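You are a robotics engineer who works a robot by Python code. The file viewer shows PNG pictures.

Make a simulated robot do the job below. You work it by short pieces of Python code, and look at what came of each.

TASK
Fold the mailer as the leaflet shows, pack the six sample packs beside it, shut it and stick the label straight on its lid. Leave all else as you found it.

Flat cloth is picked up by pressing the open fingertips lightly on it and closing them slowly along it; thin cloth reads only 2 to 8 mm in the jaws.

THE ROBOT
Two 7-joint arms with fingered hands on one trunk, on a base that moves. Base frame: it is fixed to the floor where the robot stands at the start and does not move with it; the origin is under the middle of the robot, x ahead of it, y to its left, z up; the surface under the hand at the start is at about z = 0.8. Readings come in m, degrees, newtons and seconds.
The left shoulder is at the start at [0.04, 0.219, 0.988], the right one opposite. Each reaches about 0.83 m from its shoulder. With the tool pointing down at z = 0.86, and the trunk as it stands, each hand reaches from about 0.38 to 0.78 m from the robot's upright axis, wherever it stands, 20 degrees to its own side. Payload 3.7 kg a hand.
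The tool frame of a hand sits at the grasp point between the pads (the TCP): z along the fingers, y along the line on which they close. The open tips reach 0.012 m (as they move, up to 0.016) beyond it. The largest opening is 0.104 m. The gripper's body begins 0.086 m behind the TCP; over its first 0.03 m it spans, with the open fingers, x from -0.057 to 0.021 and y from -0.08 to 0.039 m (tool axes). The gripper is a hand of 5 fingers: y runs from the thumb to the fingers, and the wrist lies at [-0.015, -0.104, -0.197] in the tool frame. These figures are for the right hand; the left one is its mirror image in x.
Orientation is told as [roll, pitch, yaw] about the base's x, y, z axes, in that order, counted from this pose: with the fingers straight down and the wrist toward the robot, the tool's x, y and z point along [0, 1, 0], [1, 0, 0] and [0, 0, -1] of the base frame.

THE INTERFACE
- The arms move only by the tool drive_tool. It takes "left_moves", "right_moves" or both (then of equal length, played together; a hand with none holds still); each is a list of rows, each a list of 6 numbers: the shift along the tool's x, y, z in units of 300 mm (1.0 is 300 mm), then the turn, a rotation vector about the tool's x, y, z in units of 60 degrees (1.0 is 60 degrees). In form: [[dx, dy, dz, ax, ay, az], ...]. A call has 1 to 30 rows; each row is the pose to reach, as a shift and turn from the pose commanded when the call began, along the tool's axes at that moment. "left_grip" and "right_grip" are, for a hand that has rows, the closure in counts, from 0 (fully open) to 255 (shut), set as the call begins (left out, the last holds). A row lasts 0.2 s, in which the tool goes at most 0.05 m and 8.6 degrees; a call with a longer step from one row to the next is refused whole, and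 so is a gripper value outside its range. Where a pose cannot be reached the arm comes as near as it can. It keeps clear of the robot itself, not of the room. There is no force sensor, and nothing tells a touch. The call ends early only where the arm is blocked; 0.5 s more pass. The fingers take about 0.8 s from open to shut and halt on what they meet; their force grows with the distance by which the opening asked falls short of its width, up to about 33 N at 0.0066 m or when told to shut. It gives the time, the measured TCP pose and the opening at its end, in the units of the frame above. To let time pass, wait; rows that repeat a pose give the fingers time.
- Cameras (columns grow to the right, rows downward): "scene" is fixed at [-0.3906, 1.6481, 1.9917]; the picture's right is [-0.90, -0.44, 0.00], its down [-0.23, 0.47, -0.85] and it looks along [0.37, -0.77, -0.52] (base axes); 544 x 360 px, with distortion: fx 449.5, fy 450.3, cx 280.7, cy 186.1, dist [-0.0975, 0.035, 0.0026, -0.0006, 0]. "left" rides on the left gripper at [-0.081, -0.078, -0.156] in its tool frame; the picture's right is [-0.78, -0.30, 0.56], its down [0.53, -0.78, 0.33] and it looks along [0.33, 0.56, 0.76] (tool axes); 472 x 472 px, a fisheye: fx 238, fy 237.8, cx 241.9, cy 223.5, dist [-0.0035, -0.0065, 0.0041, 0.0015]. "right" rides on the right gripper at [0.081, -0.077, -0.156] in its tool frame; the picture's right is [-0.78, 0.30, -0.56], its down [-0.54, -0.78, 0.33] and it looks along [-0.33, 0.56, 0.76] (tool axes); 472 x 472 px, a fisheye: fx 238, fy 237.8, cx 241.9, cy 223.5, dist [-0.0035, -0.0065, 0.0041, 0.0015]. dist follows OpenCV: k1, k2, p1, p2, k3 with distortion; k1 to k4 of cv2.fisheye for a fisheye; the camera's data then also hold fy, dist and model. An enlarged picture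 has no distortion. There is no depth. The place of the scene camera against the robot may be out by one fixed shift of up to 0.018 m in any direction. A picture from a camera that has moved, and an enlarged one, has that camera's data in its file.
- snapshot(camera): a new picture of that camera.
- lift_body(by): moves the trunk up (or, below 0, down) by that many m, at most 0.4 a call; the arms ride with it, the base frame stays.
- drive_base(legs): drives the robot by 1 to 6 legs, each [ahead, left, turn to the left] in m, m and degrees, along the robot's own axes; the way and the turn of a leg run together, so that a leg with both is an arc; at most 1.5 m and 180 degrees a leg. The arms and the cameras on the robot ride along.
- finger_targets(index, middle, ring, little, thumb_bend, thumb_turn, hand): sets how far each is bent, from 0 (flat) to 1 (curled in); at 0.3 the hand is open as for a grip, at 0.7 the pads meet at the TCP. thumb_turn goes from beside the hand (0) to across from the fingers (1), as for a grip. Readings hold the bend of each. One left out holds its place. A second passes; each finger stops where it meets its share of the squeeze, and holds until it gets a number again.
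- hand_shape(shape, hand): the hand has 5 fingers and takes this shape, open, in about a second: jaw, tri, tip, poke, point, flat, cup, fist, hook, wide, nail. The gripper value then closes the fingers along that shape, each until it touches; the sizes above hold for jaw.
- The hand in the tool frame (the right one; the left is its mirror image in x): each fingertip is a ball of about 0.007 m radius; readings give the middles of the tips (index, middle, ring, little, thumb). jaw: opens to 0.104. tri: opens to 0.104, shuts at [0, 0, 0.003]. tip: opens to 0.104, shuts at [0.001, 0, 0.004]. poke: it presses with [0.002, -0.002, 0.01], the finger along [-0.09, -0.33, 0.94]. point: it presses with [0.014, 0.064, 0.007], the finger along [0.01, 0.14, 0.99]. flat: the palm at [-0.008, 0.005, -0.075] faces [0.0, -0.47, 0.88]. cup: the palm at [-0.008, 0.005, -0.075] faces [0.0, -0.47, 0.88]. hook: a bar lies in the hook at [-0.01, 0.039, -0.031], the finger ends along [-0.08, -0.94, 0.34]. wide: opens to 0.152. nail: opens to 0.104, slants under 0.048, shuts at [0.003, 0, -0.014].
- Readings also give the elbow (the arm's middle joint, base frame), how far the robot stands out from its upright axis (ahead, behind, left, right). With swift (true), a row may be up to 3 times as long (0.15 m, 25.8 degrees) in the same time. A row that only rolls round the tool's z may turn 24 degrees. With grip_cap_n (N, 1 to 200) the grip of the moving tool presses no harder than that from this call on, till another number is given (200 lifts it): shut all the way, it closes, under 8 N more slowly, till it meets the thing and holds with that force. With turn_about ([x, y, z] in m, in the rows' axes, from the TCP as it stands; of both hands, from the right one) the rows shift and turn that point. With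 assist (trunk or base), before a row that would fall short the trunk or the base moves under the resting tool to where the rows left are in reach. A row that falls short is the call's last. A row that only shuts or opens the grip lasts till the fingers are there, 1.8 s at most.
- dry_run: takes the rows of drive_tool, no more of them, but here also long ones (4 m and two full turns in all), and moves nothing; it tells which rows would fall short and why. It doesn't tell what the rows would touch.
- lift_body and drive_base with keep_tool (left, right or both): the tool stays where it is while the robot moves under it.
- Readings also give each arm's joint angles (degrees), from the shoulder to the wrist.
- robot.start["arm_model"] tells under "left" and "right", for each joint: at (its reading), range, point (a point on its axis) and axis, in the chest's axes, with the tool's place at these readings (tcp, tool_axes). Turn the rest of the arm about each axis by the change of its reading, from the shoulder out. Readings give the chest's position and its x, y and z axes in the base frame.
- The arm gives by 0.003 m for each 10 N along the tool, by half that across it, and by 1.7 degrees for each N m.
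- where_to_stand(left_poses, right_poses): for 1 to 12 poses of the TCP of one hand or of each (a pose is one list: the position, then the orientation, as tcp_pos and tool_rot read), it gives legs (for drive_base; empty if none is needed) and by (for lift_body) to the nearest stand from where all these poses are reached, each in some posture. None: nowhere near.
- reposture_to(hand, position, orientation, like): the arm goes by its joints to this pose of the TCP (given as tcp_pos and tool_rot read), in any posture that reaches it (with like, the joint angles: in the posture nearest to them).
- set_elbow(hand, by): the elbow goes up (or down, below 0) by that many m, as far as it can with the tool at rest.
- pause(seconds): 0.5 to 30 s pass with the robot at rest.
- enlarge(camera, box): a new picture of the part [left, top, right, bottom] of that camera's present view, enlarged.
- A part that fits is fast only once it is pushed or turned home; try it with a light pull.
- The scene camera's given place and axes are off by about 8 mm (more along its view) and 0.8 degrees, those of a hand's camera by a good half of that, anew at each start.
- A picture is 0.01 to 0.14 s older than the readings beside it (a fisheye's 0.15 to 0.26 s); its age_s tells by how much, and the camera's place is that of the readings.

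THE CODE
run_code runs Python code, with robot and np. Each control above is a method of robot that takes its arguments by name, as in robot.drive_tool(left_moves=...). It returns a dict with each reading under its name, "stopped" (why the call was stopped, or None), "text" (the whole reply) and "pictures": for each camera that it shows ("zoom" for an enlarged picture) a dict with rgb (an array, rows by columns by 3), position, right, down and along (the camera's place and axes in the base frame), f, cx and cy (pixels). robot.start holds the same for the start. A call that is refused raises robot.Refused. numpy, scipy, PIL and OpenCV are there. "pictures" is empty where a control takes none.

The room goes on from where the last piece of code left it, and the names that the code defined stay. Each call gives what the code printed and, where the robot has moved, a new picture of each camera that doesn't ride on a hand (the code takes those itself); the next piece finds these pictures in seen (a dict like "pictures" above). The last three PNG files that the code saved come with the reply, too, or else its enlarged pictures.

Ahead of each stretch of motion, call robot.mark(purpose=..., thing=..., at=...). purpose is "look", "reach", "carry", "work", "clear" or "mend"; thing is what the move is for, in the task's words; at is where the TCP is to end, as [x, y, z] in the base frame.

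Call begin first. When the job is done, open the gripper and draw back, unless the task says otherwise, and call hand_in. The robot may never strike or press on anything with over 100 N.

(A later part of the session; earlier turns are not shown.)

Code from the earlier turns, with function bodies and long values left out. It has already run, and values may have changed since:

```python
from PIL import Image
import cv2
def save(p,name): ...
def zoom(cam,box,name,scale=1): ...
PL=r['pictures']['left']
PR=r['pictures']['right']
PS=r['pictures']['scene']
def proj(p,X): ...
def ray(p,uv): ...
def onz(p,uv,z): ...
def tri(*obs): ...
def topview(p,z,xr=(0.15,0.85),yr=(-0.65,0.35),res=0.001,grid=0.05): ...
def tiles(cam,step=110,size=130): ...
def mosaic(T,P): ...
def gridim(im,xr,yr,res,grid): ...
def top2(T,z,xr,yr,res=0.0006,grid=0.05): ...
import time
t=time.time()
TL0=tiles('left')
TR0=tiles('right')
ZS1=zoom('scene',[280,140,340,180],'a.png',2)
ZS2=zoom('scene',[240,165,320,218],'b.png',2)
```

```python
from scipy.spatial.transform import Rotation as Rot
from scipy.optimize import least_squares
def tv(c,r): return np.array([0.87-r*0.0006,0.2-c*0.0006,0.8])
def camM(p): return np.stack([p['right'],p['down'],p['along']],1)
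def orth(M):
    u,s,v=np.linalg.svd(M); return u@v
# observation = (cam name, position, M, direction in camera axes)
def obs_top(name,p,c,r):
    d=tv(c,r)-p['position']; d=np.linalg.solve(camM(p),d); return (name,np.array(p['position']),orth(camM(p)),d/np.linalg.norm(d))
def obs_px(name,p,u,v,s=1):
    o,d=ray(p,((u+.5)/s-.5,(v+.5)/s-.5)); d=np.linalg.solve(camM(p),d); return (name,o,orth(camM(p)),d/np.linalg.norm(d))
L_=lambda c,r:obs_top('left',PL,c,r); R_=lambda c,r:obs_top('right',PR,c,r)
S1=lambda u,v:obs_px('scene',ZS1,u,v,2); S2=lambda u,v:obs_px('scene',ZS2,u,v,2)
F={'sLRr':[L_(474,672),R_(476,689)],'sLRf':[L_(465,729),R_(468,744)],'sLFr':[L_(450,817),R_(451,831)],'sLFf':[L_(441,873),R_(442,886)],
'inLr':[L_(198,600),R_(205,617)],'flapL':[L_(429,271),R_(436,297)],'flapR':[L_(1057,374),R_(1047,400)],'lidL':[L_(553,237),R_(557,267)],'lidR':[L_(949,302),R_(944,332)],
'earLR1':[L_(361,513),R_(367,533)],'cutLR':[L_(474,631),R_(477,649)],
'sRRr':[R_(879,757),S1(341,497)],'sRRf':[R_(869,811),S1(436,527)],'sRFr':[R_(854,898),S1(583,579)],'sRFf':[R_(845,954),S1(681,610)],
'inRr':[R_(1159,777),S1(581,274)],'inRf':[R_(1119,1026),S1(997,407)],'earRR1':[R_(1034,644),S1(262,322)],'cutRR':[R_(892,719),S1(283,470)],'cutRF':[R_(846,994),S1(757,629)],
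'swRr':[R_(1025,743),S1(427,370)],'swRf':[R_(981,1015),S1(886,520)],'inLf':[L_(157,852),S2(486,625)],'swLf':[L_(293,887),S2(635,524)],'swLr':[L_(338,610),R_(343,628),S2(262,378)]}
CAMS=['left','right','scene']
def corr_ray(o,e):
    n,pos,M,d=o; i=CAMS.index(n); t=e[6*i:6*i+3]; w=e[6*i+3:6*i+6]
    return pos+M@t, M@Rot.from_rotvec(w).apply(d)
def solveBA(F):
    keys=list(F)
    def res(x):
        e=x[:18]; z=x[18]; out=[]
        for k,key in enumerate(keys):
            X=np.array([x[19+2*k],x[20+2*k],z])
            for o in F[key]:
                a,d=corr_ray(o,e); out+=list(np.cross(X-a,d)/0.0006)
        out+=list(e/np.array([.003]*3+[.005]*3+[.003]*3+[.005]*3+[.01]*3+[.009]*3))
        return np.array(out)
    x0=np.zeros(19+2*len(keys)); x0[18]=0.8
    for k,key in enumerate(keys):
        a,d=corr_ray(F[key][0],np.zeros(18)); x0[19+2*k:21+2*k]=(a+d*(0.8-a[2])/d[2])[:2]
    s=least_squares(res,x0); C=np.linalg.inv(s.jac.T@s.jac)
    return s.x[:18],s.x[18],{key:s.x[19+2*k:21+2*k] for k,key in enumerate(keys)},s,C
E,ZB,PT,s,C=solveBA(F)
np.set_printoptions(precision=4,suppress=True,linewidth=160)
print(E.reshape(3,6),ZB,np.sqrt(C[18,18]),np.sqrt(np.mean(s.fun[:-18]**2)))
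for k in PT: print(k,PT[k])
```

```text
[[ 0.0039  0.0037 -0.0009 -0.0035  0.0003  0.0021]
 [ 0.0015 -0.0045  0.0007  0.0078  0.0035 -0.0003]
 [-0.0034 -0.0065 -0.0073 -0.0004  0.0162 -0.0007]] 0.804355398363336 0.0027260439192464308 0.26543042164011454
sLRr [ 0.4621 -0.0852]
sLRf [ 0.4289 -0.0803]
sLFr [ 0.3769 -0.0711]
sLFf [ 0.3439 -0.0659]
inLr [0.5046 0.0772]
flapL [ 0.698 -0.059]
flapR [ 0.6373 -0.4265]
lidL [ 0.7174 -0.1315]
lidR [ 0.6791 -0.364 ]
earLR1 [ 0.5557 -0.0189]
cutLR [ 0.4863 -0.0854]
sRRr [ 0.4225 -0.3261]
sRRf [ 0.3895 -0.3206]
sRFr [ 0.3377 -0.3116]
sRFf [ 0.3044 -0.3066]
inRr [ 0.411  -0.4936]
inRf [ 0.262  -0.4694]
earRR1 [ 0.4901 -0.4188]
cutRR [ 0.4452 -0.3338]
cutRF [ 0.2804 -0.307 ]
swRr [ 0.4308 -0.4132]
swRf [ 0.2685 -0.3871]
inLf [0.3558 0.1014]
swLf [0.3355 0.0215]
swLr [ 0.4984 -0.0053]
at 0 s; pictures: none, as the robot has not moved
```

```python
def fix(p,name,e=None):
    e=E if e is None else e
    i=CAMS.index(name); M=orth(camM(p)); q=dict(p)
    q['position']=np.array(p['position'])+M@e[6*i:6*i+3]; M2=M@Rot.from_rotvec(e[6*i+3:6*i+6]).as_matrix()
    q['right'],q['down'],q['along']=M2[:,0],M2[:,1],M2[:,2]; return q
sl=[PT[k] for k in ['sLRr','sLRf','sLFr','sLFf','sRRr','sRRf','sRFr','sRFf']]
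C0=np.mean(sl,0); dv=np.mean(sl[:4],0)-np.mean(sl[4:],0); H0=np.degrees(np.arctan2(-dv[0],dv[1])); print(C0,H0,np.linalg.norm(dv))
def Rz(a): return Rot.from_euler('z',a,degrees=True).as_matrix()
ZT=0.801
class Frame:
    def __init__(s,c,h): s.o=np.array([c[0],c[1],ZT]); s.h=h; s.R=Rz(h)
    def w(s,p): return s.o+np.asarray(p,float)@s.R.T
    def l(s,p): return (np.asarray(p,float)-s.o)@s.R
T0=Frame(C0,H0)
def top3(T,fr,z,xr,yr,res=0.0006,grid=0.05):
    xs=xr[1]-res*np.arange(int((xr[1]-xr[0])/res)); ys=yr[1]-res*np.arange(int((yr[1]-yr[0])/res))
    Y,X=np.meshgrid(ys,xs); P=fr.w(np.stack([X,Y,np.full_like(X,z)],-1))
    im=mosaic(T,P)
    return gridim(im,xr,yr,res,grid) if grid else im
a=top3([fix(p,'right') for p in TR0],T0,0.003,(-0.2,0.48),(-0.38,0.38)); b=top3([fix(p,'left') for p in TL0],T0,0.003,(-0.2,0.48),(-0.38,0.38))
m=top3([fix(p,'right') for p in TR0],T0,0.003,(-0.2,0.48),(-0.38,0.38),grid=0).sum(2)==0
a[m]=b[m]
Image.fromarray(a).save('a.png')
for k in PT: print(k,T0.l(list(PT[k])+[ZT])[:2])
PSf=fix(PS,'scene')
S3=lambda u,v:((u+.5)/3-.5,(v+.5)/3-.5)
for n,uv,z in [('tab near left',(637,836),.8),('tab far left',(343,677),.8),('tab far right',(803,413),.8),('leaf BL',(595,772),.8),('leaf BR',(788,632),.8),('plate',(502,720),.8),('cab floor',(1540,960),0.05),('cab floor2',(1600,770),0.05),('trolley wheel',(1130,635),0),('trolley wheel2',(1235,510),0)]:
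    X=onz(PSf,S3(*uv),z); print(n,X,T0.l(X))
```

```text
[ 0.3832 -0.1959] -9.312114353701743 0.24378210651679144
sLRr [0.06  0.122]
sLRf [0.0263 0.1215]
sLFr [-0.0265  0.1221]
sLFf [-0.0598  0.1219]
inLr [0.0756 0.2891]
flapL [0.2885 0.1861]
flapR [ 0.288  -0.1864]
lidL [0.3193 0.1177]
lidR [ 0.3192 -0.118 ]
earLR1 [0.1416 0.2026]
cutLR [0.0838 0.1258]
sRRr [ 0.0598 -0.1221]
sRRf [ 0.0264 -0.122 ]
sRFr [-0.0262 -0.1215]
sRFf [-0.0599 -0.1219]
inRr [ 0.0756 -0.2892]
inRf [-0.0754 -0.2895]
earRR1 [ 0.1415 -0.2026]
cutRR [ 0.0834 -0.126 ]
cutRF [-0.0835 -0.1262]
swRr [ 0.0821 -0.2067]
swRf [-0.0823 -0.2072]
inLf [-0.0752  0.289 ]
swLf [-0.0823  0.2069]
swLr [0.0828 0.2068]
tab near left [0.3825 0.6069 0.8   ] [-0.1306  0.7921 -0.001 ]
tab far left [0.9628 0.5143 0.8   ] [ 0.457   0.7947 -0.001 ]
tab far right [ 0.752  -0.6006  0.8   ] [ 0.4294 -0.3397 -0.001 ]
leaf BL [0.5009 0.5265 0.8   ] [-0.0008  0.7319 -0.001 ]
leaf BR [0.4178 0.1164 0.8   ] [-0.0164  0.3138 -0.001 ]
plate [0.684  0.4911 0.8   ] [ 0.1856  0.7267 -0.001 ]
cab floor [-0.8753 -0.4909  0.05  ] [-1.1942 -0.4947 -0.751 ]
cab floor2 [-0.9907 -1.158   0.05  ] [-1.2002 -1.1717 -0.751 ]
trolley wheel [ 0.1455 -1.2847  0.    ] [-0.0584 -1.1129 -0.801 ]
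trolley wheel2 [ 0.0271 -2.0821  0.    ] [-0.0463 -1.9189 -0.801 ]
at 0 s; pictures: a.png
```

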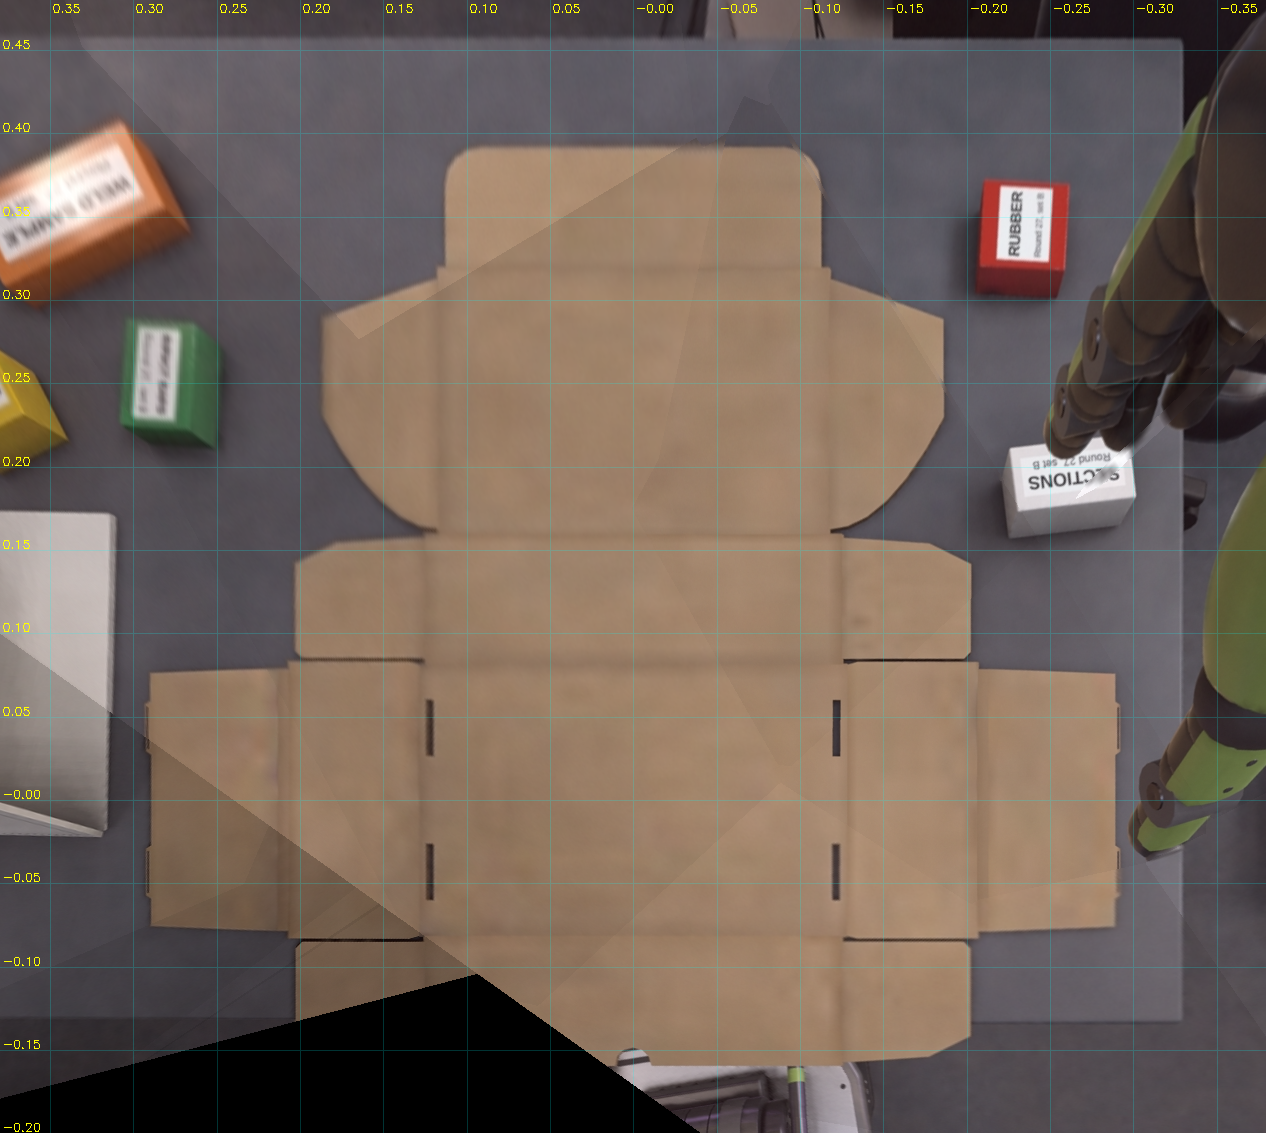

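```python
def onv(p,uv,fr,axis,val):
    o,d=ray(p,uv); o=fr.l(o); d=d@fr.R; return o+d*(val-o[axis])/d[axis]
print(onv(PSf,S3(711,455),T0,1,0.314),onv(PSf,S3(498,570),T0,1,0.732))
AM=robot.start['arm_model']
RB=np.array([[0,1,0],[1,0,0],[0,0,-1.]]).T
def rpy2R(r): return Rot.from_euler('xyz',r,degrees=True).as_matrix()@RB
def R2rpy(R): return Rot.from_matrix(R@RB.T).as_euler('xyz',degrees=True)
def fk(hand,q,full=False):
    m=AM[hand]; R=np.eye(3); t=np.zeros(3); pts=[];axs=[]
    for i in range(7):
        a=np.array(m['axis'][i]); a=a/np.linalg.norm(a); p=np.array(m['point'][i])
        pts.append(R@p+t); axs.append(R@a)
        Ri=Rot.from_rotvec(a*np.radians(q[i]-m['at'][i])).as_matrix()
        t=R@(p-Ri@p)+t; R=R@Ri
    P=R@np.array(m['tcp'])+t; Rt=R@orth(np.array(m['tool_axes']).T)
    return (P,Rt,np.array(pts),np.array(axs)) if full else (P,Rt)
def ik(hand,P,R,q0,it=60):
    q=np.array(q0,float); rg=np.array(AM[hand]['range']); mid=rg.mean(1); half=(rg[:,1]-rg[:,0])/2
    for k in range(it):
        p,r,pts,axs=fk(hand,q,True)
        e=np.r_[P-p,0.3*Rot.from_matrix(R@r.T).as_rotvec()]
        J=np.vstack([np.cross(axs,p-pts).T,0.3*axs.T])
        Jp=J.T@np.linalg.inv(J@J.T+1e-4*np.eye(6))
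        g=-((q-mid)/half)**5*0.3*(k<it-10)
        dq=Jp@e+(np.eye(7)-Jp@J)@g
        n=np.abs(dq).max()
        if n>0.3: dq*=0.3/n
        q=np.clip(q+np.degrees(dq),rg[:,0]+1,rg[:,1]-1)
    p,r,pts,axs=fk(hand,q,True)
    return q,np.linalg.norm(P-p),np.degrees(np.linalg.norm(Rot.from_matrix(R@r.T).as_rotvec())),pts
print(fk('right',AM['right']['at']))
zoom('right',[190,160,340,310],'a.png',2)
zoom('right',[170,270,300,400],'b.png',2)
zoom('scene',[295,100,345,145],'c.png',2)
```

```text
[0.124  0.314  0.2667] [0.1388 0.732  0.2707]
(array([ 0.3575, -0.4115, -0.0069]), array([[-0.0002,  1.    ,  0.0011],
       [ 1.    ,  0.0002, -0.0031],
       [-0.0031,  0.0011, -1.    ]]))
2.84 times; it has an f, cx and cy of its own (472, 472, 3)
2.60 times; it has an f, cx and cy of its own (472, 472, 3)
7.88 times; it has an f, cx and cy of its own (358, 544, 3)
at 0 s; pictures: a.png, b.png, c.png
```

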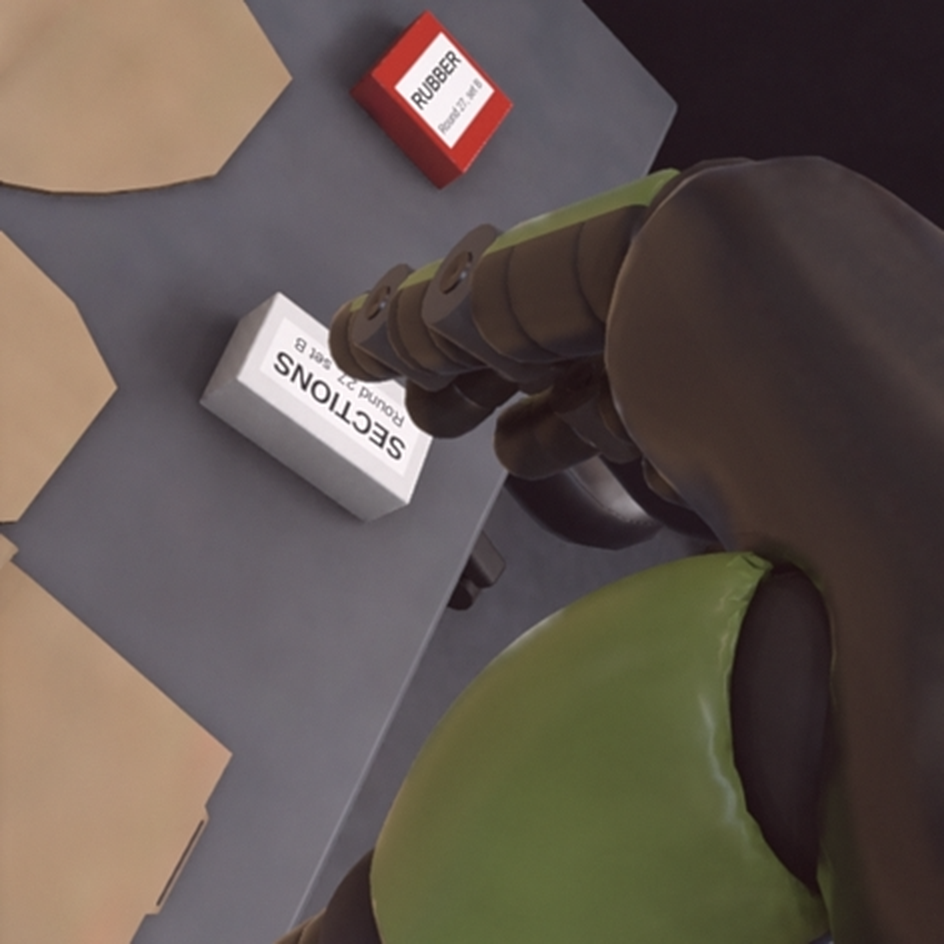

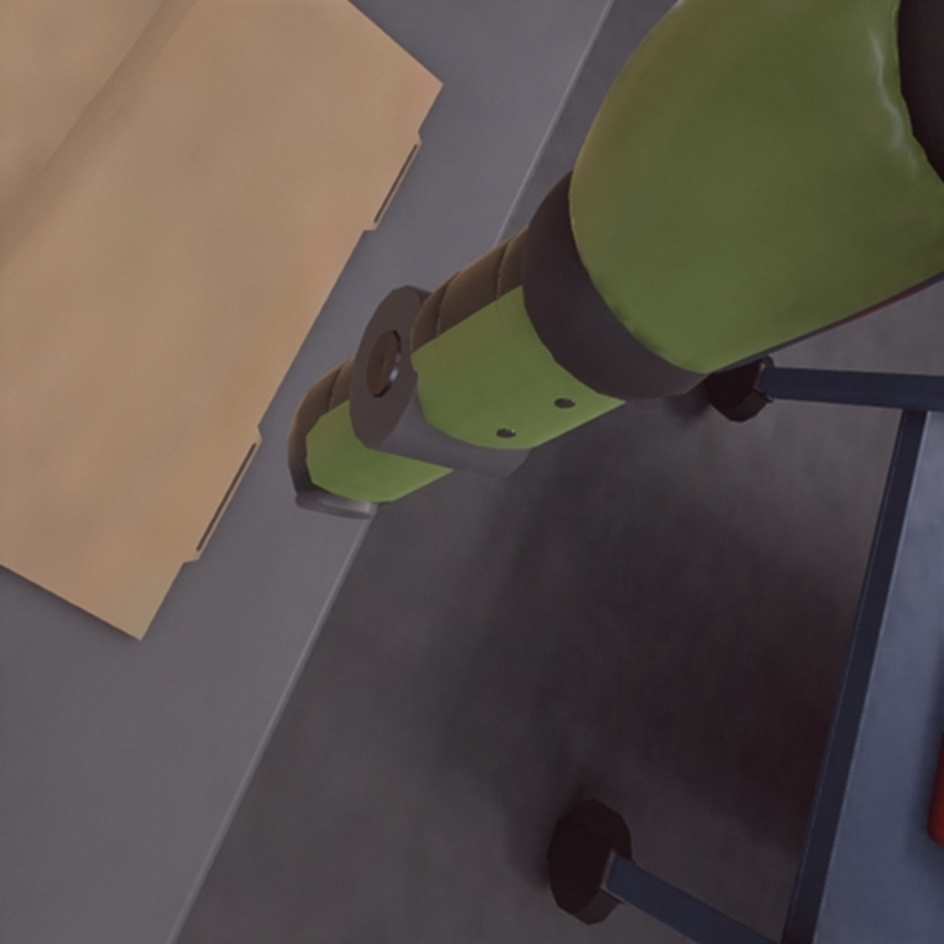

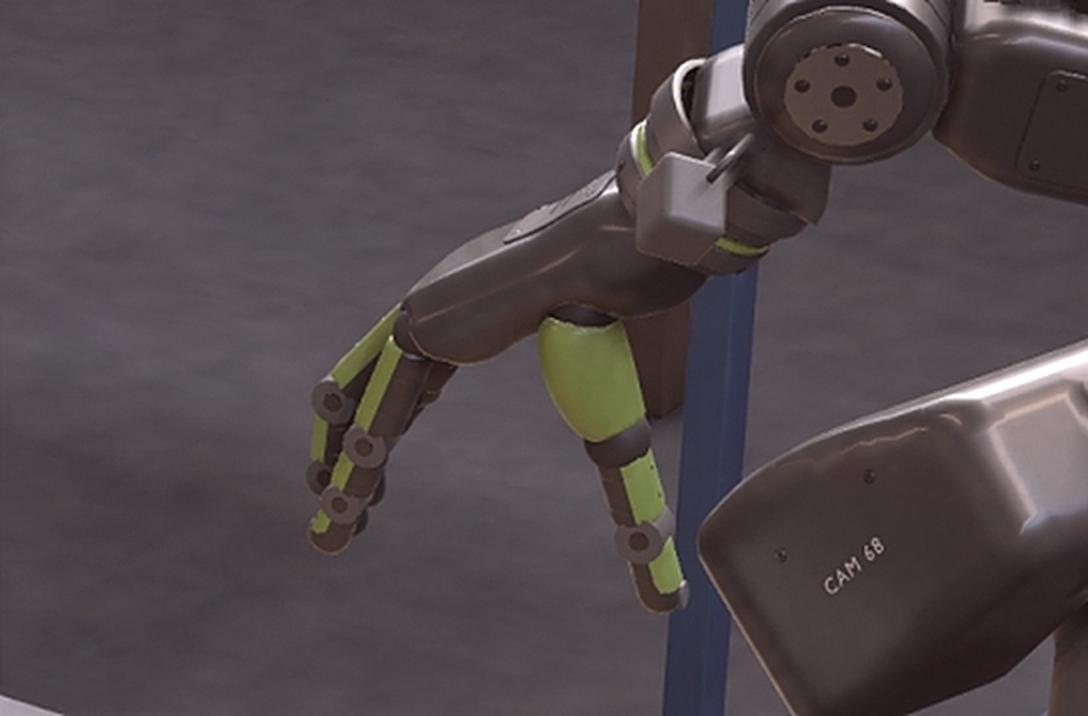

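```python
def TR(roll=0,pitch=0,yaw=0,fr=None):
    # pitch>0: fingers swing forward/up ; all in the frame's axes
    fr=fr or T0
    return fr.R@Rz(yaw)@Rot.from_euler('y',-pitch,degrees=True).as_matrix()@Rot.from_euler('x',roll,degrees=True).as_matrix()@RB
def pose(pt,R,off=(0,0,0),fr=None):
    fr=fr or T0
    return (fr.w(pt)-R@np.array(off,float),R)
def check(hand,poses,u,v=0,zc=1.1,dh=0,q0=None):
    o=T0.w([u,v,0]); o[2]=zc; Rc=Rz(H0+dh); q=np.array(q0 if q0 is not None else [40,60,-30,100,60,-60,20.])
    for P,R in poses:
        q,ep,er,pts=ik(hand,Rc.T@(P-o),Rc.T@R,q)
        print('  ',hand,np.round(q).astype(int),'err %.3f %.1f'%(ep,er),'elbow',np.round(T0.l(o+Rc@pts[3]),2))
ft=(-0.011,0.106,-0.02)
for u,zc in [(-0.5,1.15),(-0.56,1.12),(-0.62,1.1)]:
    print(u,zc)
    check('right',[pose([-0.145,-0.08,-0.012],TR(yaw=10),ft),pose([-0.05,-0.08,0.06],TR(yaw=10),ft),pose([0.1,-0.18,0.05],TR(),(0,0.06,0)),pose([0.31,-0.13,0.0],TR(),(0,0.02,0))],u,zc=zc)
    check('left',[pose([0.01,0.07,0.009],TR(yaw=-10),(0,0.06,0.004)),pose([-0.09,0.17,0.05],TR(),(0,0.06,0))],u,zc=zc)
```

```text
-0.5 1.15
   right [ -9  29 -51 142 -16 -88  45] err 0.000 0.0 elbow [-0.49 -0.36  0.07]
   right [  30   35  -58  139   14 -100   59] err 0.000 0.0 elbow [-0.32 -0.38  0.12]
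   right [ 56  43 -64 103  36 -75  56] err 0.000 0.0 elbow [-0.25 -0.42  0.22]
   right [ 73  -5 -81   3  69 -38  14] err 0.071 1.3 elbow [-0.16 -0.17  0.26]
   left [ 49  35 -70 116  25 -81  63] err 0.000 0.0 elbow [-0.25  0.39  0.18]
   left [ 53  56 -78 143  25 -89  82] err 0.000 0.0 elbow [-0.31  0.47  0.24]
-0.56 1.12
   right [ 20  36 -62 140   3 -95  60] err 0.000 0.0 elbow [-0.42 -0.39  0.07]
   right [ 65  41 -81 130  34 -87  76] err 0.000 0.0 elbow [-0.29 -0.41  0.22]
   right [ 70  39 -74  89  46 -69  53] err 0.000 0.0 elbow [-0.27 -0.4   0.24]
   right [ 74   4 -92  20  70 -41  27] err 0.139 1.9 elbow [-0.22 -0.22  0.23]
   left [ 59  32 -71 105  34 -77  58] err 0.000 0.0 elbow [-0.28  0.37  0.18]
   left [ 67  54 -81 134  37 -84  79] err 0.000 0.0 elbow [-0.33  0.47  0.24]
-0.62 1.1
   right [ 43  40 -73 133  19 -89  70] err 0.000 0.0 elbow [-0.4  -0.41  0.12]
   right [ 72  39 -82 119  42 -80  71] err 0.000 0.0 elbow [-0.33 -0.4   0.22]
   right [ 75  30 -73  71  51 -66  43] err 0.000 0.0 elbow [-0.31 -0.36  0.23]
   right [ 74  -4 -87   3  75 -40  14] err 0.199 3.0 elbow [-0.28 -0.17  0.22]
   left [ 63  27 -69  92  39 -74  50] err 0.000 0.0 elbow [-0.32  0.35  0.18]
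   left [ 72  50 -80 122  44 -80  72] err 0.000 0.0 elbow [-0.37  0.45  0.24]
at 0 s; pictures: none, as the robot has not moved
```

```python
LAST=robot.start
def show(r,hands=('left','right')):
    global LAST; LAST=r
    print('t',r['time_s'],'stopped:',r['stopped'],'| base',r['robot x, y, heading'],'chest z',r['chest position'][2])
    for h in hands:
        P=np.array(r[h+'_tcp_pos']); R=rpy2R(r[h+'_tool_rot'])
        print(' ',h,'tcp(T)',T0.l(P),'rpy(T)',np.round(R2rpy(T0.R.T@R),1),'w',r[h+'_width'],r.get(h+'_shape'),'q',np.round(r[h+'_joint angles']).astype(int),'elb',np.round(T0.l(r[h+'_elbow']),2))
def goto_leg(u,v,dh=0):
    x,y,h=LAST['robot x, y, heading']; t=T0.w([u,v,0]); th=H0+dh-h
    d=Rz(-h-th/2)@np.array([t[0]-x,t[1]-y,0]); a=np.radians(th)/2; k=a/np.sin(a) if abs(a)>1e-6 else 1
    return [float(d[0]*k),float(d[1]*k),float(th)]
robot.mark(purpose='reach',thing='mailer',at=list(map(float,T0.w([0.02,-0.01,0.32]))))
r=robot.lift_body(by=0.13); show(r)
leg=goto_leg(-0.58,0); print(leg)
r=robot.drive_base(legs=[leg]); show(r); print(r['text']); print(T0.l(list(r['robot x, y, heading'][:2])+[0]))
```

```text
t 2.1 stopped: None | base [-0.0002, 0.0012, 0.2] chest z 1.1172
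  left tcp(T) [0.1885 0.2146 0.3177] rpy(T) [0.1 0.1 9.3] w 0.1033 jaw q [  92   -2  -47   61   37 -104   43] elb [-0.09  0.38  0.34]
  right tcp(T) [ 0.0121 -0.2204  0.3053] rpy(T) [0.2 0.  9.3] w 0.1037 jaw q [ 35 116 -13 117 108 -66  21] elb [-0.35 -0.37  0.44]
[-0.1803273392774863, -0.1181015796145218, -9.512114353701742]
t 4.4 stopped: None | base [-0.193, -0.1019, -9.3] chest z 1.1185
  left tcp(T) [ 0.0201 -0.0169  0.3198] rpy(T) [ 0.   0.  -0.4] w 0.1033 jaw q [  92   -2  -47   61   37 -104   43] elb [-0.23  0.19  0.34]
  right tcp(T) [-0.2262 -0.4185  0.3056] rpy(T) [ 0.2  0.1 -0.3] w 0.1036 jaw q [ 35 116 -12 117 108 -66  21] elb [-0.61 -0.51  0.44]
time_s: 4.4
left_tcp_pos: [0.4003, -0.2159, 1.1208]
left_tool_rot: [0.0, 0.0, -9.7]
left_width: 0.1033
left_shape: jaw
left_bend: [0.3, 0.3, 0.3, 0.3, 0.3, 0.97]
left_fingertips: [[-0.0061, 0.0581, 0.003], [0.0108, 0.0587, 0.0037], [0.0279, 0.0597, -0.0001], [0.044, 0.0573, -0.0185], [0.0002, -0.0598, 0.002]]
left_joint angles: [92.4, -2.5, -47.1, 61.1, 37.1, -103.5, 42.8]
left_elbow: [0.1895, 0.0283, 1.144]
right_tcp_pos: [0.0923, -0.5723, 1.1066]
right_tool_rot: [0.2, 0.1, -9.6]
right_width: 0.1036
right_shape: jaw
right_bend: [0.3, 0.3, 0.3, 0.3, 0.3, 0.97]
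right_fingertips: [[0.0056, 0.0586, 0.0028], [-0.0111, 0.0595, 0.004], [-0.0278, 0.0587, -0.0001], [-0.0428, 0.0571, -0.0188], [0.0001, -0.0593, 0.0024]]
right_joint angles: [34.7, 116.2, -12.4, 116.9, 108.3, -66.0, 20.6]
right_elbow: [-0.2978, -0.5988, 1.2425]
trunk travel left (down, up): [-0.355, 0.116]
robot x, y, heading: [-0.193, -0.1019, -9.3]
stands out: [0.681, 0.371, 0.279, 0.582]
chest position: [-0.1921, -0.104, 1.1185]
chest axes: [[0.9861, -0.1662, -0.0009], [0.1662, 0.9861, 0.0024], [0.0005, -0.0025, 1.0]]
[-0.5839 -0.0004 -0.801 ]
at 4 s; pictures: scene
```

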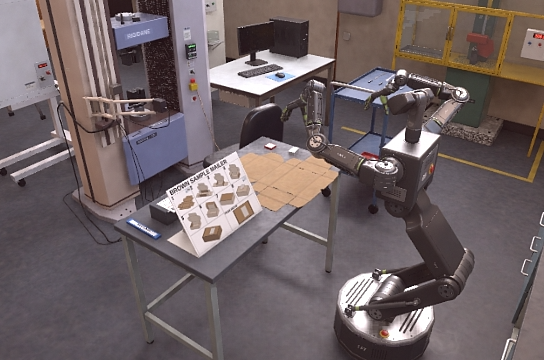

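```python
def tiles_for(cam,pts,size=130,snap=None):
    # enlarge only the tiles that cover the given world points
    p=snap or robot.snapshot(camera=cam)['pictures'][cam]
    uv=proj(p,np.asarray(pts).reshape(-1,3)); ok=(uv[:,0]>-40)&(uv[:,0]<512)&(uv[:,1]>-40)&(uv[:,1]<512); uv=np.clip(uv[ok],0,471)
    out=[]; step=size-22
    l0,t0=uv.min(0)-8
    cells={(int((u-l0)//step),int((v-t0)//step)) for u,v in uv}
    for i,j in sorted(cells):
        l=int(np.clip(l0+i*step-11,0,472-size)); t=int(np.clip(t0+j*step-11,0,472-size))
        out.append(robot.enlarge(camera=cam,box=[l,t,l+size,t+size])['pictures']['zoom'])
    return out
def gridpts(fr,xr,yr,z=0.003,n=12):
    X,Y=np.meshgrid(np.linspace(*xr,n),np.linspace(*yr,n)); return fr.w(np.stack([X,Y,np.full_like(X,z)],-1))
G=gridpts(T0,(-0.2,0.45),(-0.35,0.35))
TL1=tiles_for('left',G,110); TR1=tiles_for('right',G,110); print(len(TL1),len(TR1))
Image.fromarray(top3([fix(p,'left') for p in TL1],T0,0.003,(-0.2,0.48),(-0.38,0.38))).save('a.png')
Image.fromarray(top3([fix(p,'right') for p in TR1],T0,0.003,(-0.2,0.48),(-0.38,0.38))).save('b.png')
TS1=[robot.enlarge(camera='scene',box=b)['pictures']['zoom'] for b in ([225,135,295,181],[280,135,350,181],[225,172,295,218],[280,172,350,218])]
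Image.fromarray(top3([fix(p,'scene') for p in TS1],T0,0.003,(-0.2,0.48),(-0.38,0.38))).save('c.png')
```

```text
15 9
at 4 s; pictures: a.png, b.png, c.png
```

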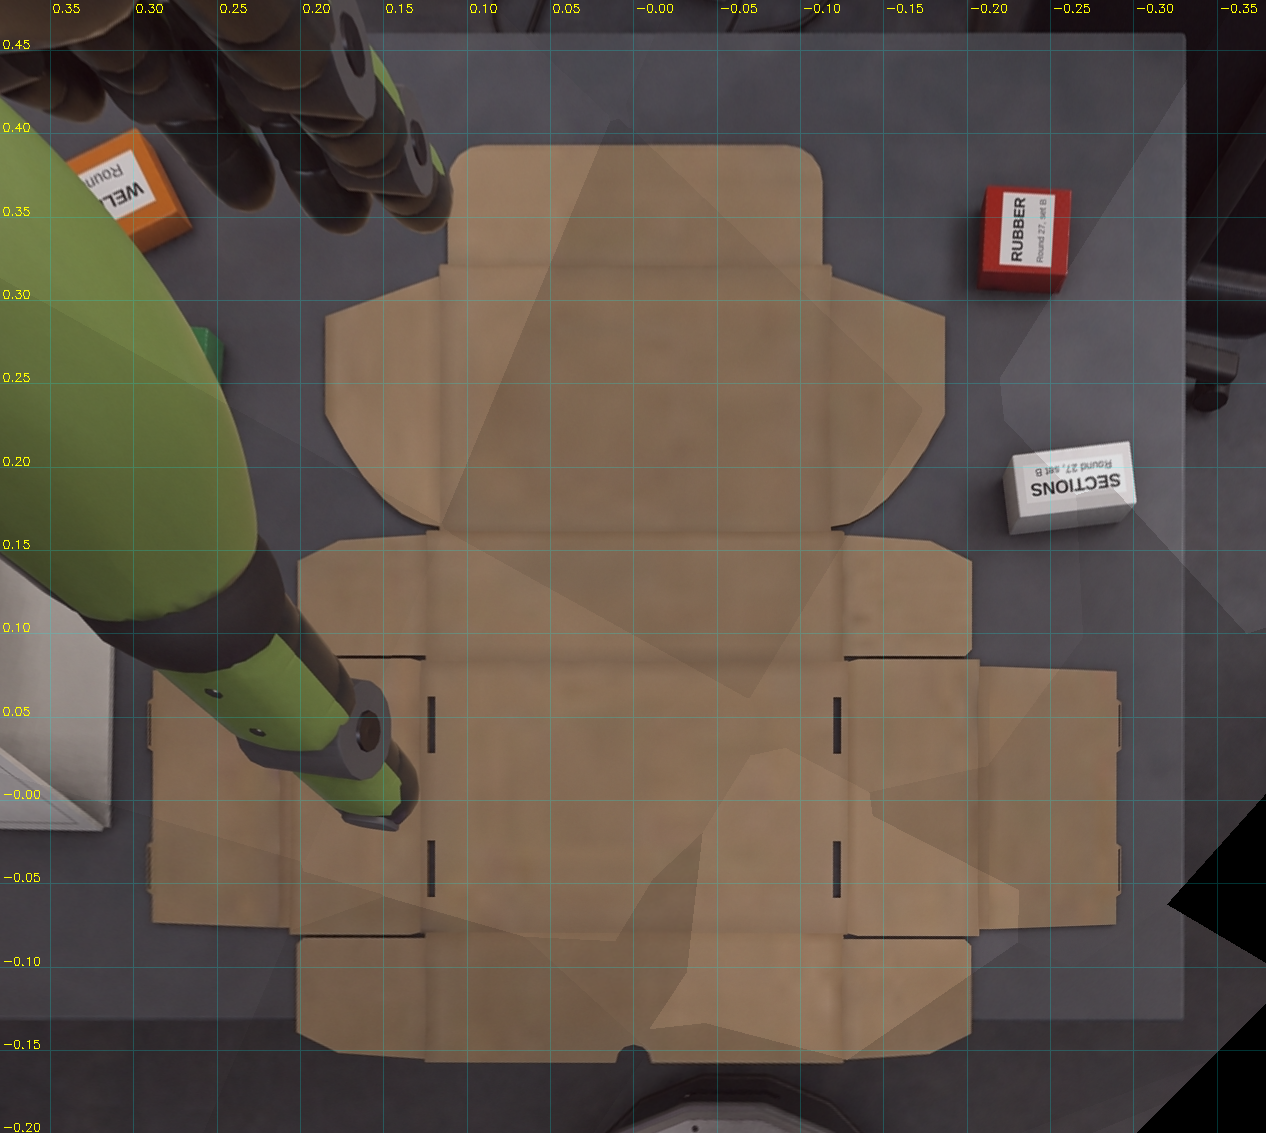

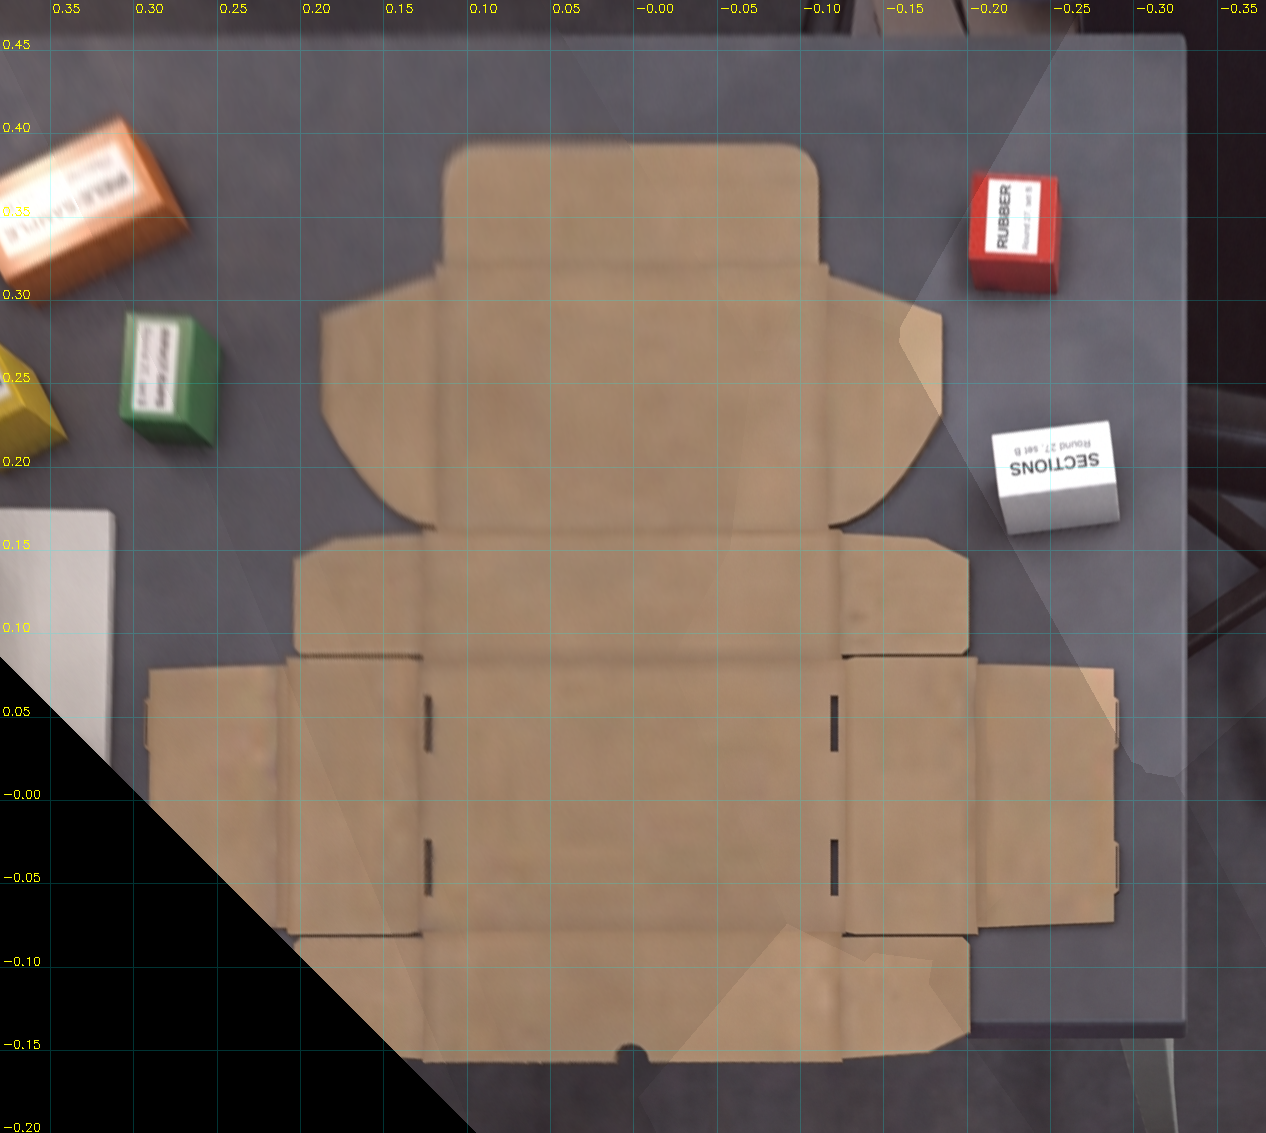

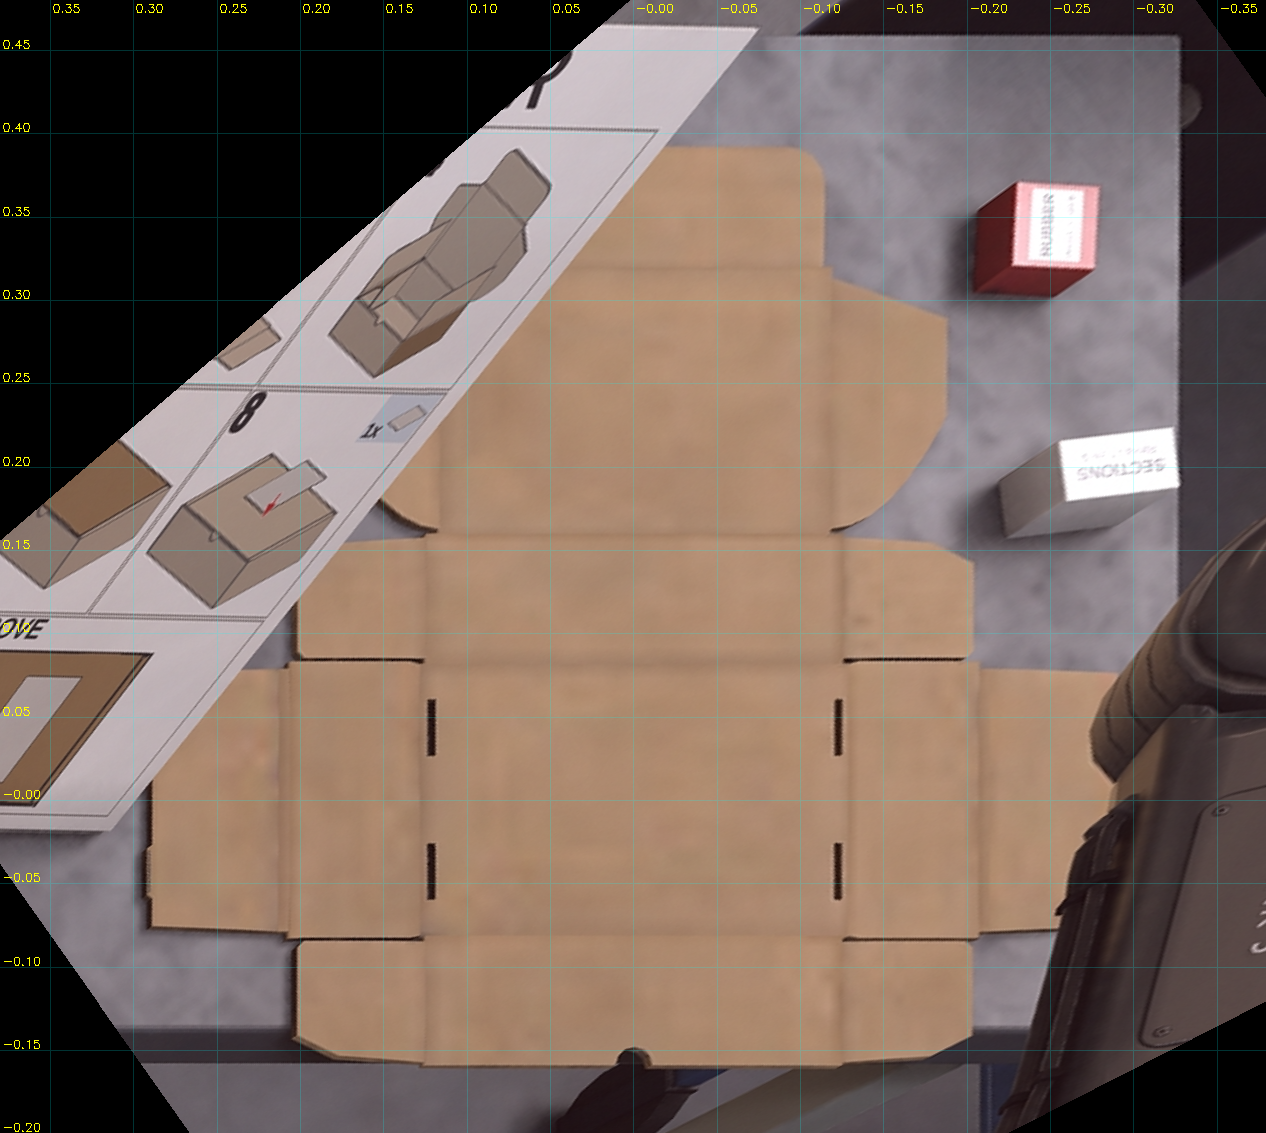

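```python
ZT=0.802
T0=Frame(C0,H0); B=Frame(T0.w([0.0015,0,0])[:2],H0)
from scipy.spatial.transform import Slerp
CMD={}
def meas(h,r=None):
    r=r or LAST; return (np.array(r[h+'_tcp_pos'],float),rpy2R(r[h+'_tool_rot']))
def sync(*hs):
    for h in hs or ('left','right'): CMD[h]=meas(h)
sync()
def ang(R1,R2): return np.degrees(np.linalg.norm(Rot.from_matrix(R1.T@R2).as_rotvec()))
def lerp(a,b,t):
    return (a[0]+(b[0]-a[0])*t, a[1]@Rot.from_rotvec(Rot.from_matrix(a[1].T@b[1]).as_rotvec()*t).as_matrix())
def path(start,wps,v=0.04,w=7.5,n=None,smooth=0):
    K=[start]+list(wps)
    for s_ in range(smooth):
        if len(K)<3: break
        Q=[K[0]]
        for i in range(len(K)-1):
            if i>0: Q.append(lerp(K[i],K[i+1],0.25))
            if i<len(K)-2: Q.append(lerp(K[i],K[i+1],0.75))
        K=Q+[K[-1]]
    c=[max(np.linalg.norm(K[i+1][0]-K[i][0])/v,ang(K[i][1],K[i+1][1])/w,1e-6) for i in range(len(K)-1)]
    S=np.r_[0,np.cumsum(c)]; N=max(int(np.ceil(S[-1])),n or 1)
    out=[]
    for s_ in np.linspace(0,S[-1],N+1)[1:]:
        i=min(np.searchsorted(S,s_,side='right')-1,len(K)-2); out.append(lerp(K[i],K[i+1],min(1,(s_-S[i])/c[i])))
    return out
def rows(h,ps):
    P0,R0=CMD[h]
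    return [[float(x) for x in np.r_[R0.T@(P-P0)/0.3,np.degrees(Rot.from_matrix(R0.T@R).as_rotvec())/60]] for P,R in ps]
def play(left=None,right=None,quiet=False,**kw):
    ps={h:list(p) for h,p in (('left',left),('right',right)) if p}
    N=max(len(p) for p in ps.values())
    for h in ps: ps[h]+=[ps[h][-1]]*(N-len(ps[h]))
    for i in range(0,N,30):
        a={h+'_moves':rows(h,p[i:i+30]) for h,p in ps.items()}; a.update(kw)
        r=robot.drive_tool(**a)
        global LAST; LAST=r
        for h,p in ps.items(): CMD[h]=p[min(i+29,N-1)]
        if r['stopped']:
            print('STOPPED',r['text'][:600]); 
            sync(*ps); show(r); raise RuntimeError('stopped')
    if not quiet:
        show(r,list(ps))
        for h in ps: print('   off cmd(T)',(meas(h)[0]-CMD[h][0])@T0.R,'%.1f deg'%ang(meas(h)[1],CMD[h][1]))
    return r
def go(left=None,right=None,v=0.04,w=7.5,smooth=2,**kw):
    d={h:x for h,x in (('left',left),('right',right)) if x}
    N=max(len(path(CMD[h],x,v,w,smooth=smooth)) for h,x in d.items())
    return play(**{h:path(CMD[h],x,v,w,n=N,smooth=smooth) for h,x in d.items()},**kw)
def dry(left=None,right=None):
    d={h:x for h,x in (('left',left),('right',right)) if x}
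    N=max(len(x) for x in d.values())
    r=robot.dry_run(**{h+'_moves':rows(h,list(x)+[x[-1]]*(N-len(x))) for h,x in d.items()}); print(r['text'])
def mark(p,thing,ps): robot.mark(purpose=p,thing=thing,at=[float(x) for x in ps[0]])
def fing(h,**kw):
    global LAST; r=robot.finger_targets(hand=h,**kw); LAST=r; print(h,'bend',r[h+'_bend'],'\n',np.array(r[h+'_fingertips']),r['stopped']); return r
def shape(h,s):
    global LAST; r=robot.hand_shape(hand=h,shape=s); LAST=r; print(h,s,'bend',r[h+'_bend'],r[h+'_width'],'\n',np.array(r[h+'_fingertips']),r['stopped']); return r
def tips(h,fr=None):
    P,R=meas(h); return (fr or B).l(P+np.array(LAST[h+'_fingertips'])@R.T)
mark('reach','mailer front wall',pose([-0.2,-0.08,0.0],TR(),ft))
shape('right','flat'); fing('left',thumb_turn=0.0,thumb_bend=0.1)
zoom('scene',[290,80,400,160],'a.png',2)
r=robot.snapshot(camera='left'); save(r['pictures']['left'],'l.png')
r=robot.snapshot(camera='right'); save(r['pictures']['right'],'r.png')
```

```text
right flat bend [0.01, 0.03, 0.06, 0.08, 0.32, 0.06] 0.0002 
 [[ 0.011   0.0946 -0.0209]
 [-0.01    0.1023 -0.0152]
 [-0.0316  0.0921 -0.0171]
 [-0.0535  0.0698 -0.03  ]
 [ 0.0477  0.0526 -0.0469]] None
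left bend [0.3, 0.3, 0.3, 0.3, 0.08, 0.29] 
 [[-0.0061  0.0581  0.003 ]
 [ 0.0108  0.0587  0.0037]
 [ 0.0279  0.0597 -0.0001]
 [ 0.044   0.0573 -0.0185]
 [-0.093  -0.0593 -0.0515]] None
4.40 times; it has an f, cx and cy of its own (358, 544, 3)
at 7 s; pictures: scene, a.png, l.png, r.png
```

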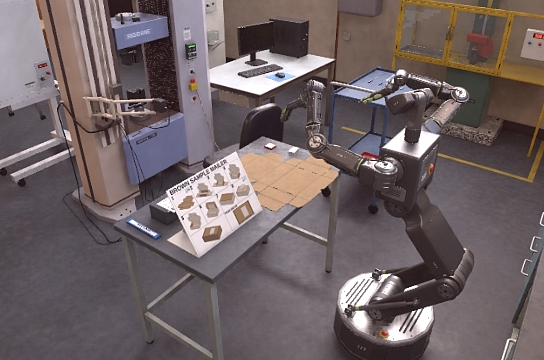

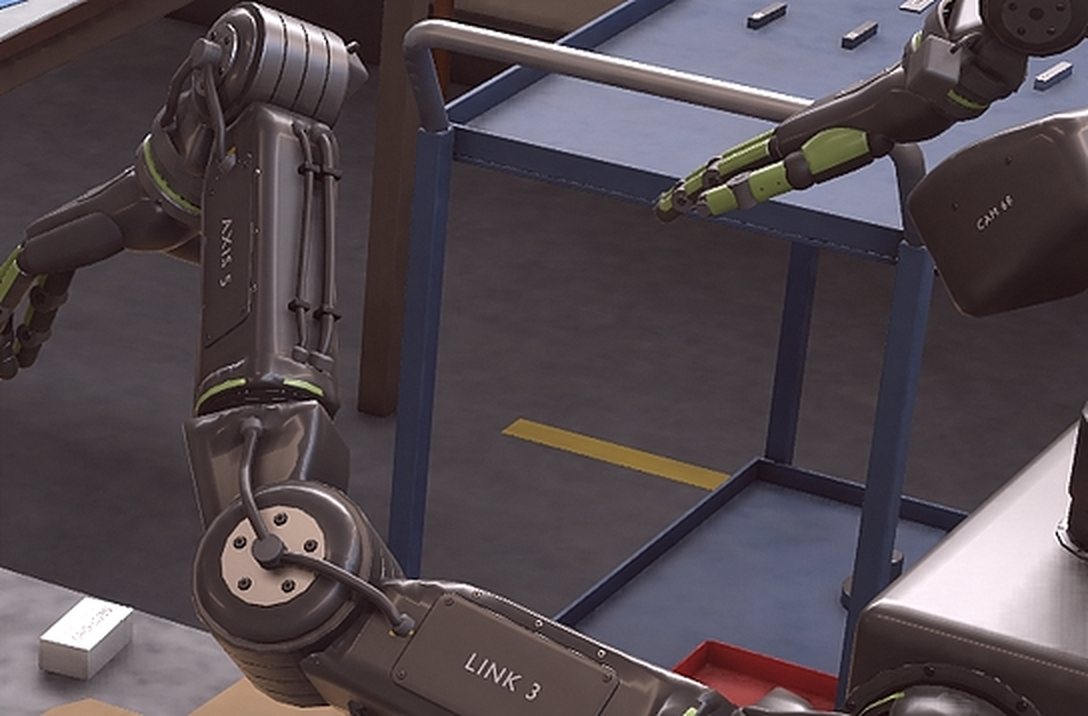

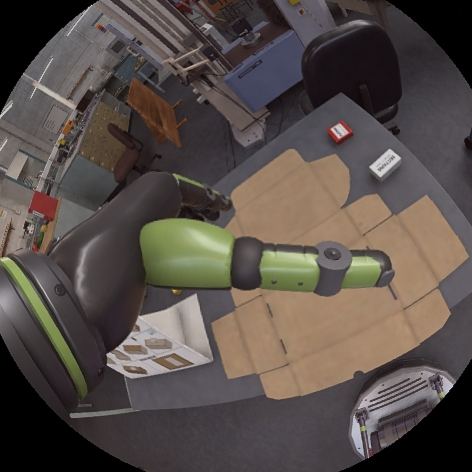

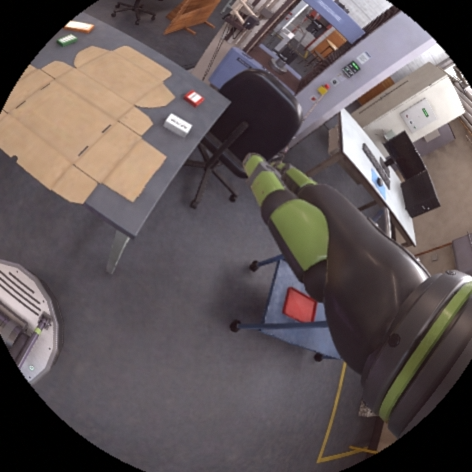

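```python
fing('left',thumb_turn=0.05,thumb_bend=0.32)
FT=np.array([-0.01,0.1023,-0.0152])
HL=np.array([0.0108,0.0587,0.0037])
Lh=lambda u,v,z,**k:pose([u,v,z],TR(fr=B,**k),HL,B)
Rf=lambda u,v,z,**k:pose([u,v,z],TR(fr=B,**k),FT,B)
dry(left=[Lh(0.03,0.08,0.06),Lh(0.03,0.08,0.008)],right=[Rf(-0.19,-0.08,0.0,yaw=10),Rf(-0.146,-0.08,-0.02,yaw=10),Rf(-0.13,-0.08,0.04,yaw=10),Rf(-0.055,-0.08,0.06,yaw=10)])
```

```text
left bend [0.3, 0.3, 0.3, 0.3, 0.34, 0.07] 
 [[-0.0061  0.0581  0.003 ]
 [ 0.0108  0.0587  0.0037]
 [ 0.0279  0.0597 -0.0001]
 [ 0.0439  0.0569 -0.0189]
 [-0.1066 -0.0285 -0.0721]] None
right hand would fall short: row 1, 2, 3, 4 (row 1: joint 4 at its end (1 is at the shoulder); short by 0.298 m and 6.0 degrees; another posture of the arm reaches the last pose; with assist the robot looks for a place from which the rows are in reach)
left fingertips at the last pose, as now bent (base frame): [[0.423, -0.137, 0.812], [0.427, -0.121, 0.811], [0.43, -0.104, 0.815], [0.429, -0.088, 0.834], [0.321, -0.223, 0.887]]
right fingertips at the last pose, as now bent (base frame): [[0.31, -0.243, 0.872], [0.32, -0.266, 0.867], [0.312, -0.287, 0.872], [0.288, -0.309, 0.881], [0.27, -0.215, 0.895]]
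at 8 s; pictures: scene
```

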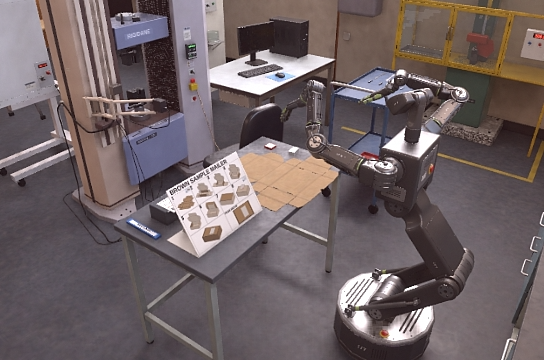

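```python
shape('left','flat'); fing('left',index=0.3,middle=0.3,ring=0.3,little=0.3)
wp=[Rf(-0.04,-0.25,0.16,yaw=5),Rf(-0.12,-0.10,0.06),Rf(-0.18,-0.06,0.02),Rf(-0.18,-0.06,-0.02),Rf(-0.146,-0.06,-0.02),Rf(-0.13,-0.06,0.04),Rf(-0.055,-0.06,0.06)]
dry(left=[Lh(0.03,0.09,0.06),Lh(0.03,0.09,0.008)],right=wp)
```

```text
left flat bend [0.04, 0.03, 0.06, 0.03, 0.32, 0.03] 0.0002 
 [[-0.0113  0.0898 -0.0185]
 [ 0.0105  0.1013 -0.0144]
 [ 0.0318  0.0911 -0.0171]
 [ 0.0542  0.0724 -0.033 ]
 [-0.0459  0.0537 -0.0471]] None
left bend [0.29, 0.27, 0.3, 0.31, 0.34, 0.17] 
 [[-0.0065  0.06    0.0017]
 [ 0.0109  0.0644  0.0043]
 [ 0.0274  0.0604  0.0004]
 [ 0.0477  0.056  -0.0191]
 [-0.0408  0.0558 -0.0471]] None
every row is in reach
left fingertips at the last pose, as now bent (base frame): [[0.426, -0.128, 0.813], [0.433, -0.112, 0.811], [0.432, -0.094, 0.815], [0.431, -0.075, 0.834], [0.417, -0.162, 0.862]]
right fingertips at the last pose, as now bent (base frame): [[0.317, -0.223, 0.872], [0.323, -0.247, 0.867], [0.312, -0.266, 0.872], [0.285, -0.284, 0.882], [0.283, -0.189, 0.895]]
at 11 s; pictures: scene
```

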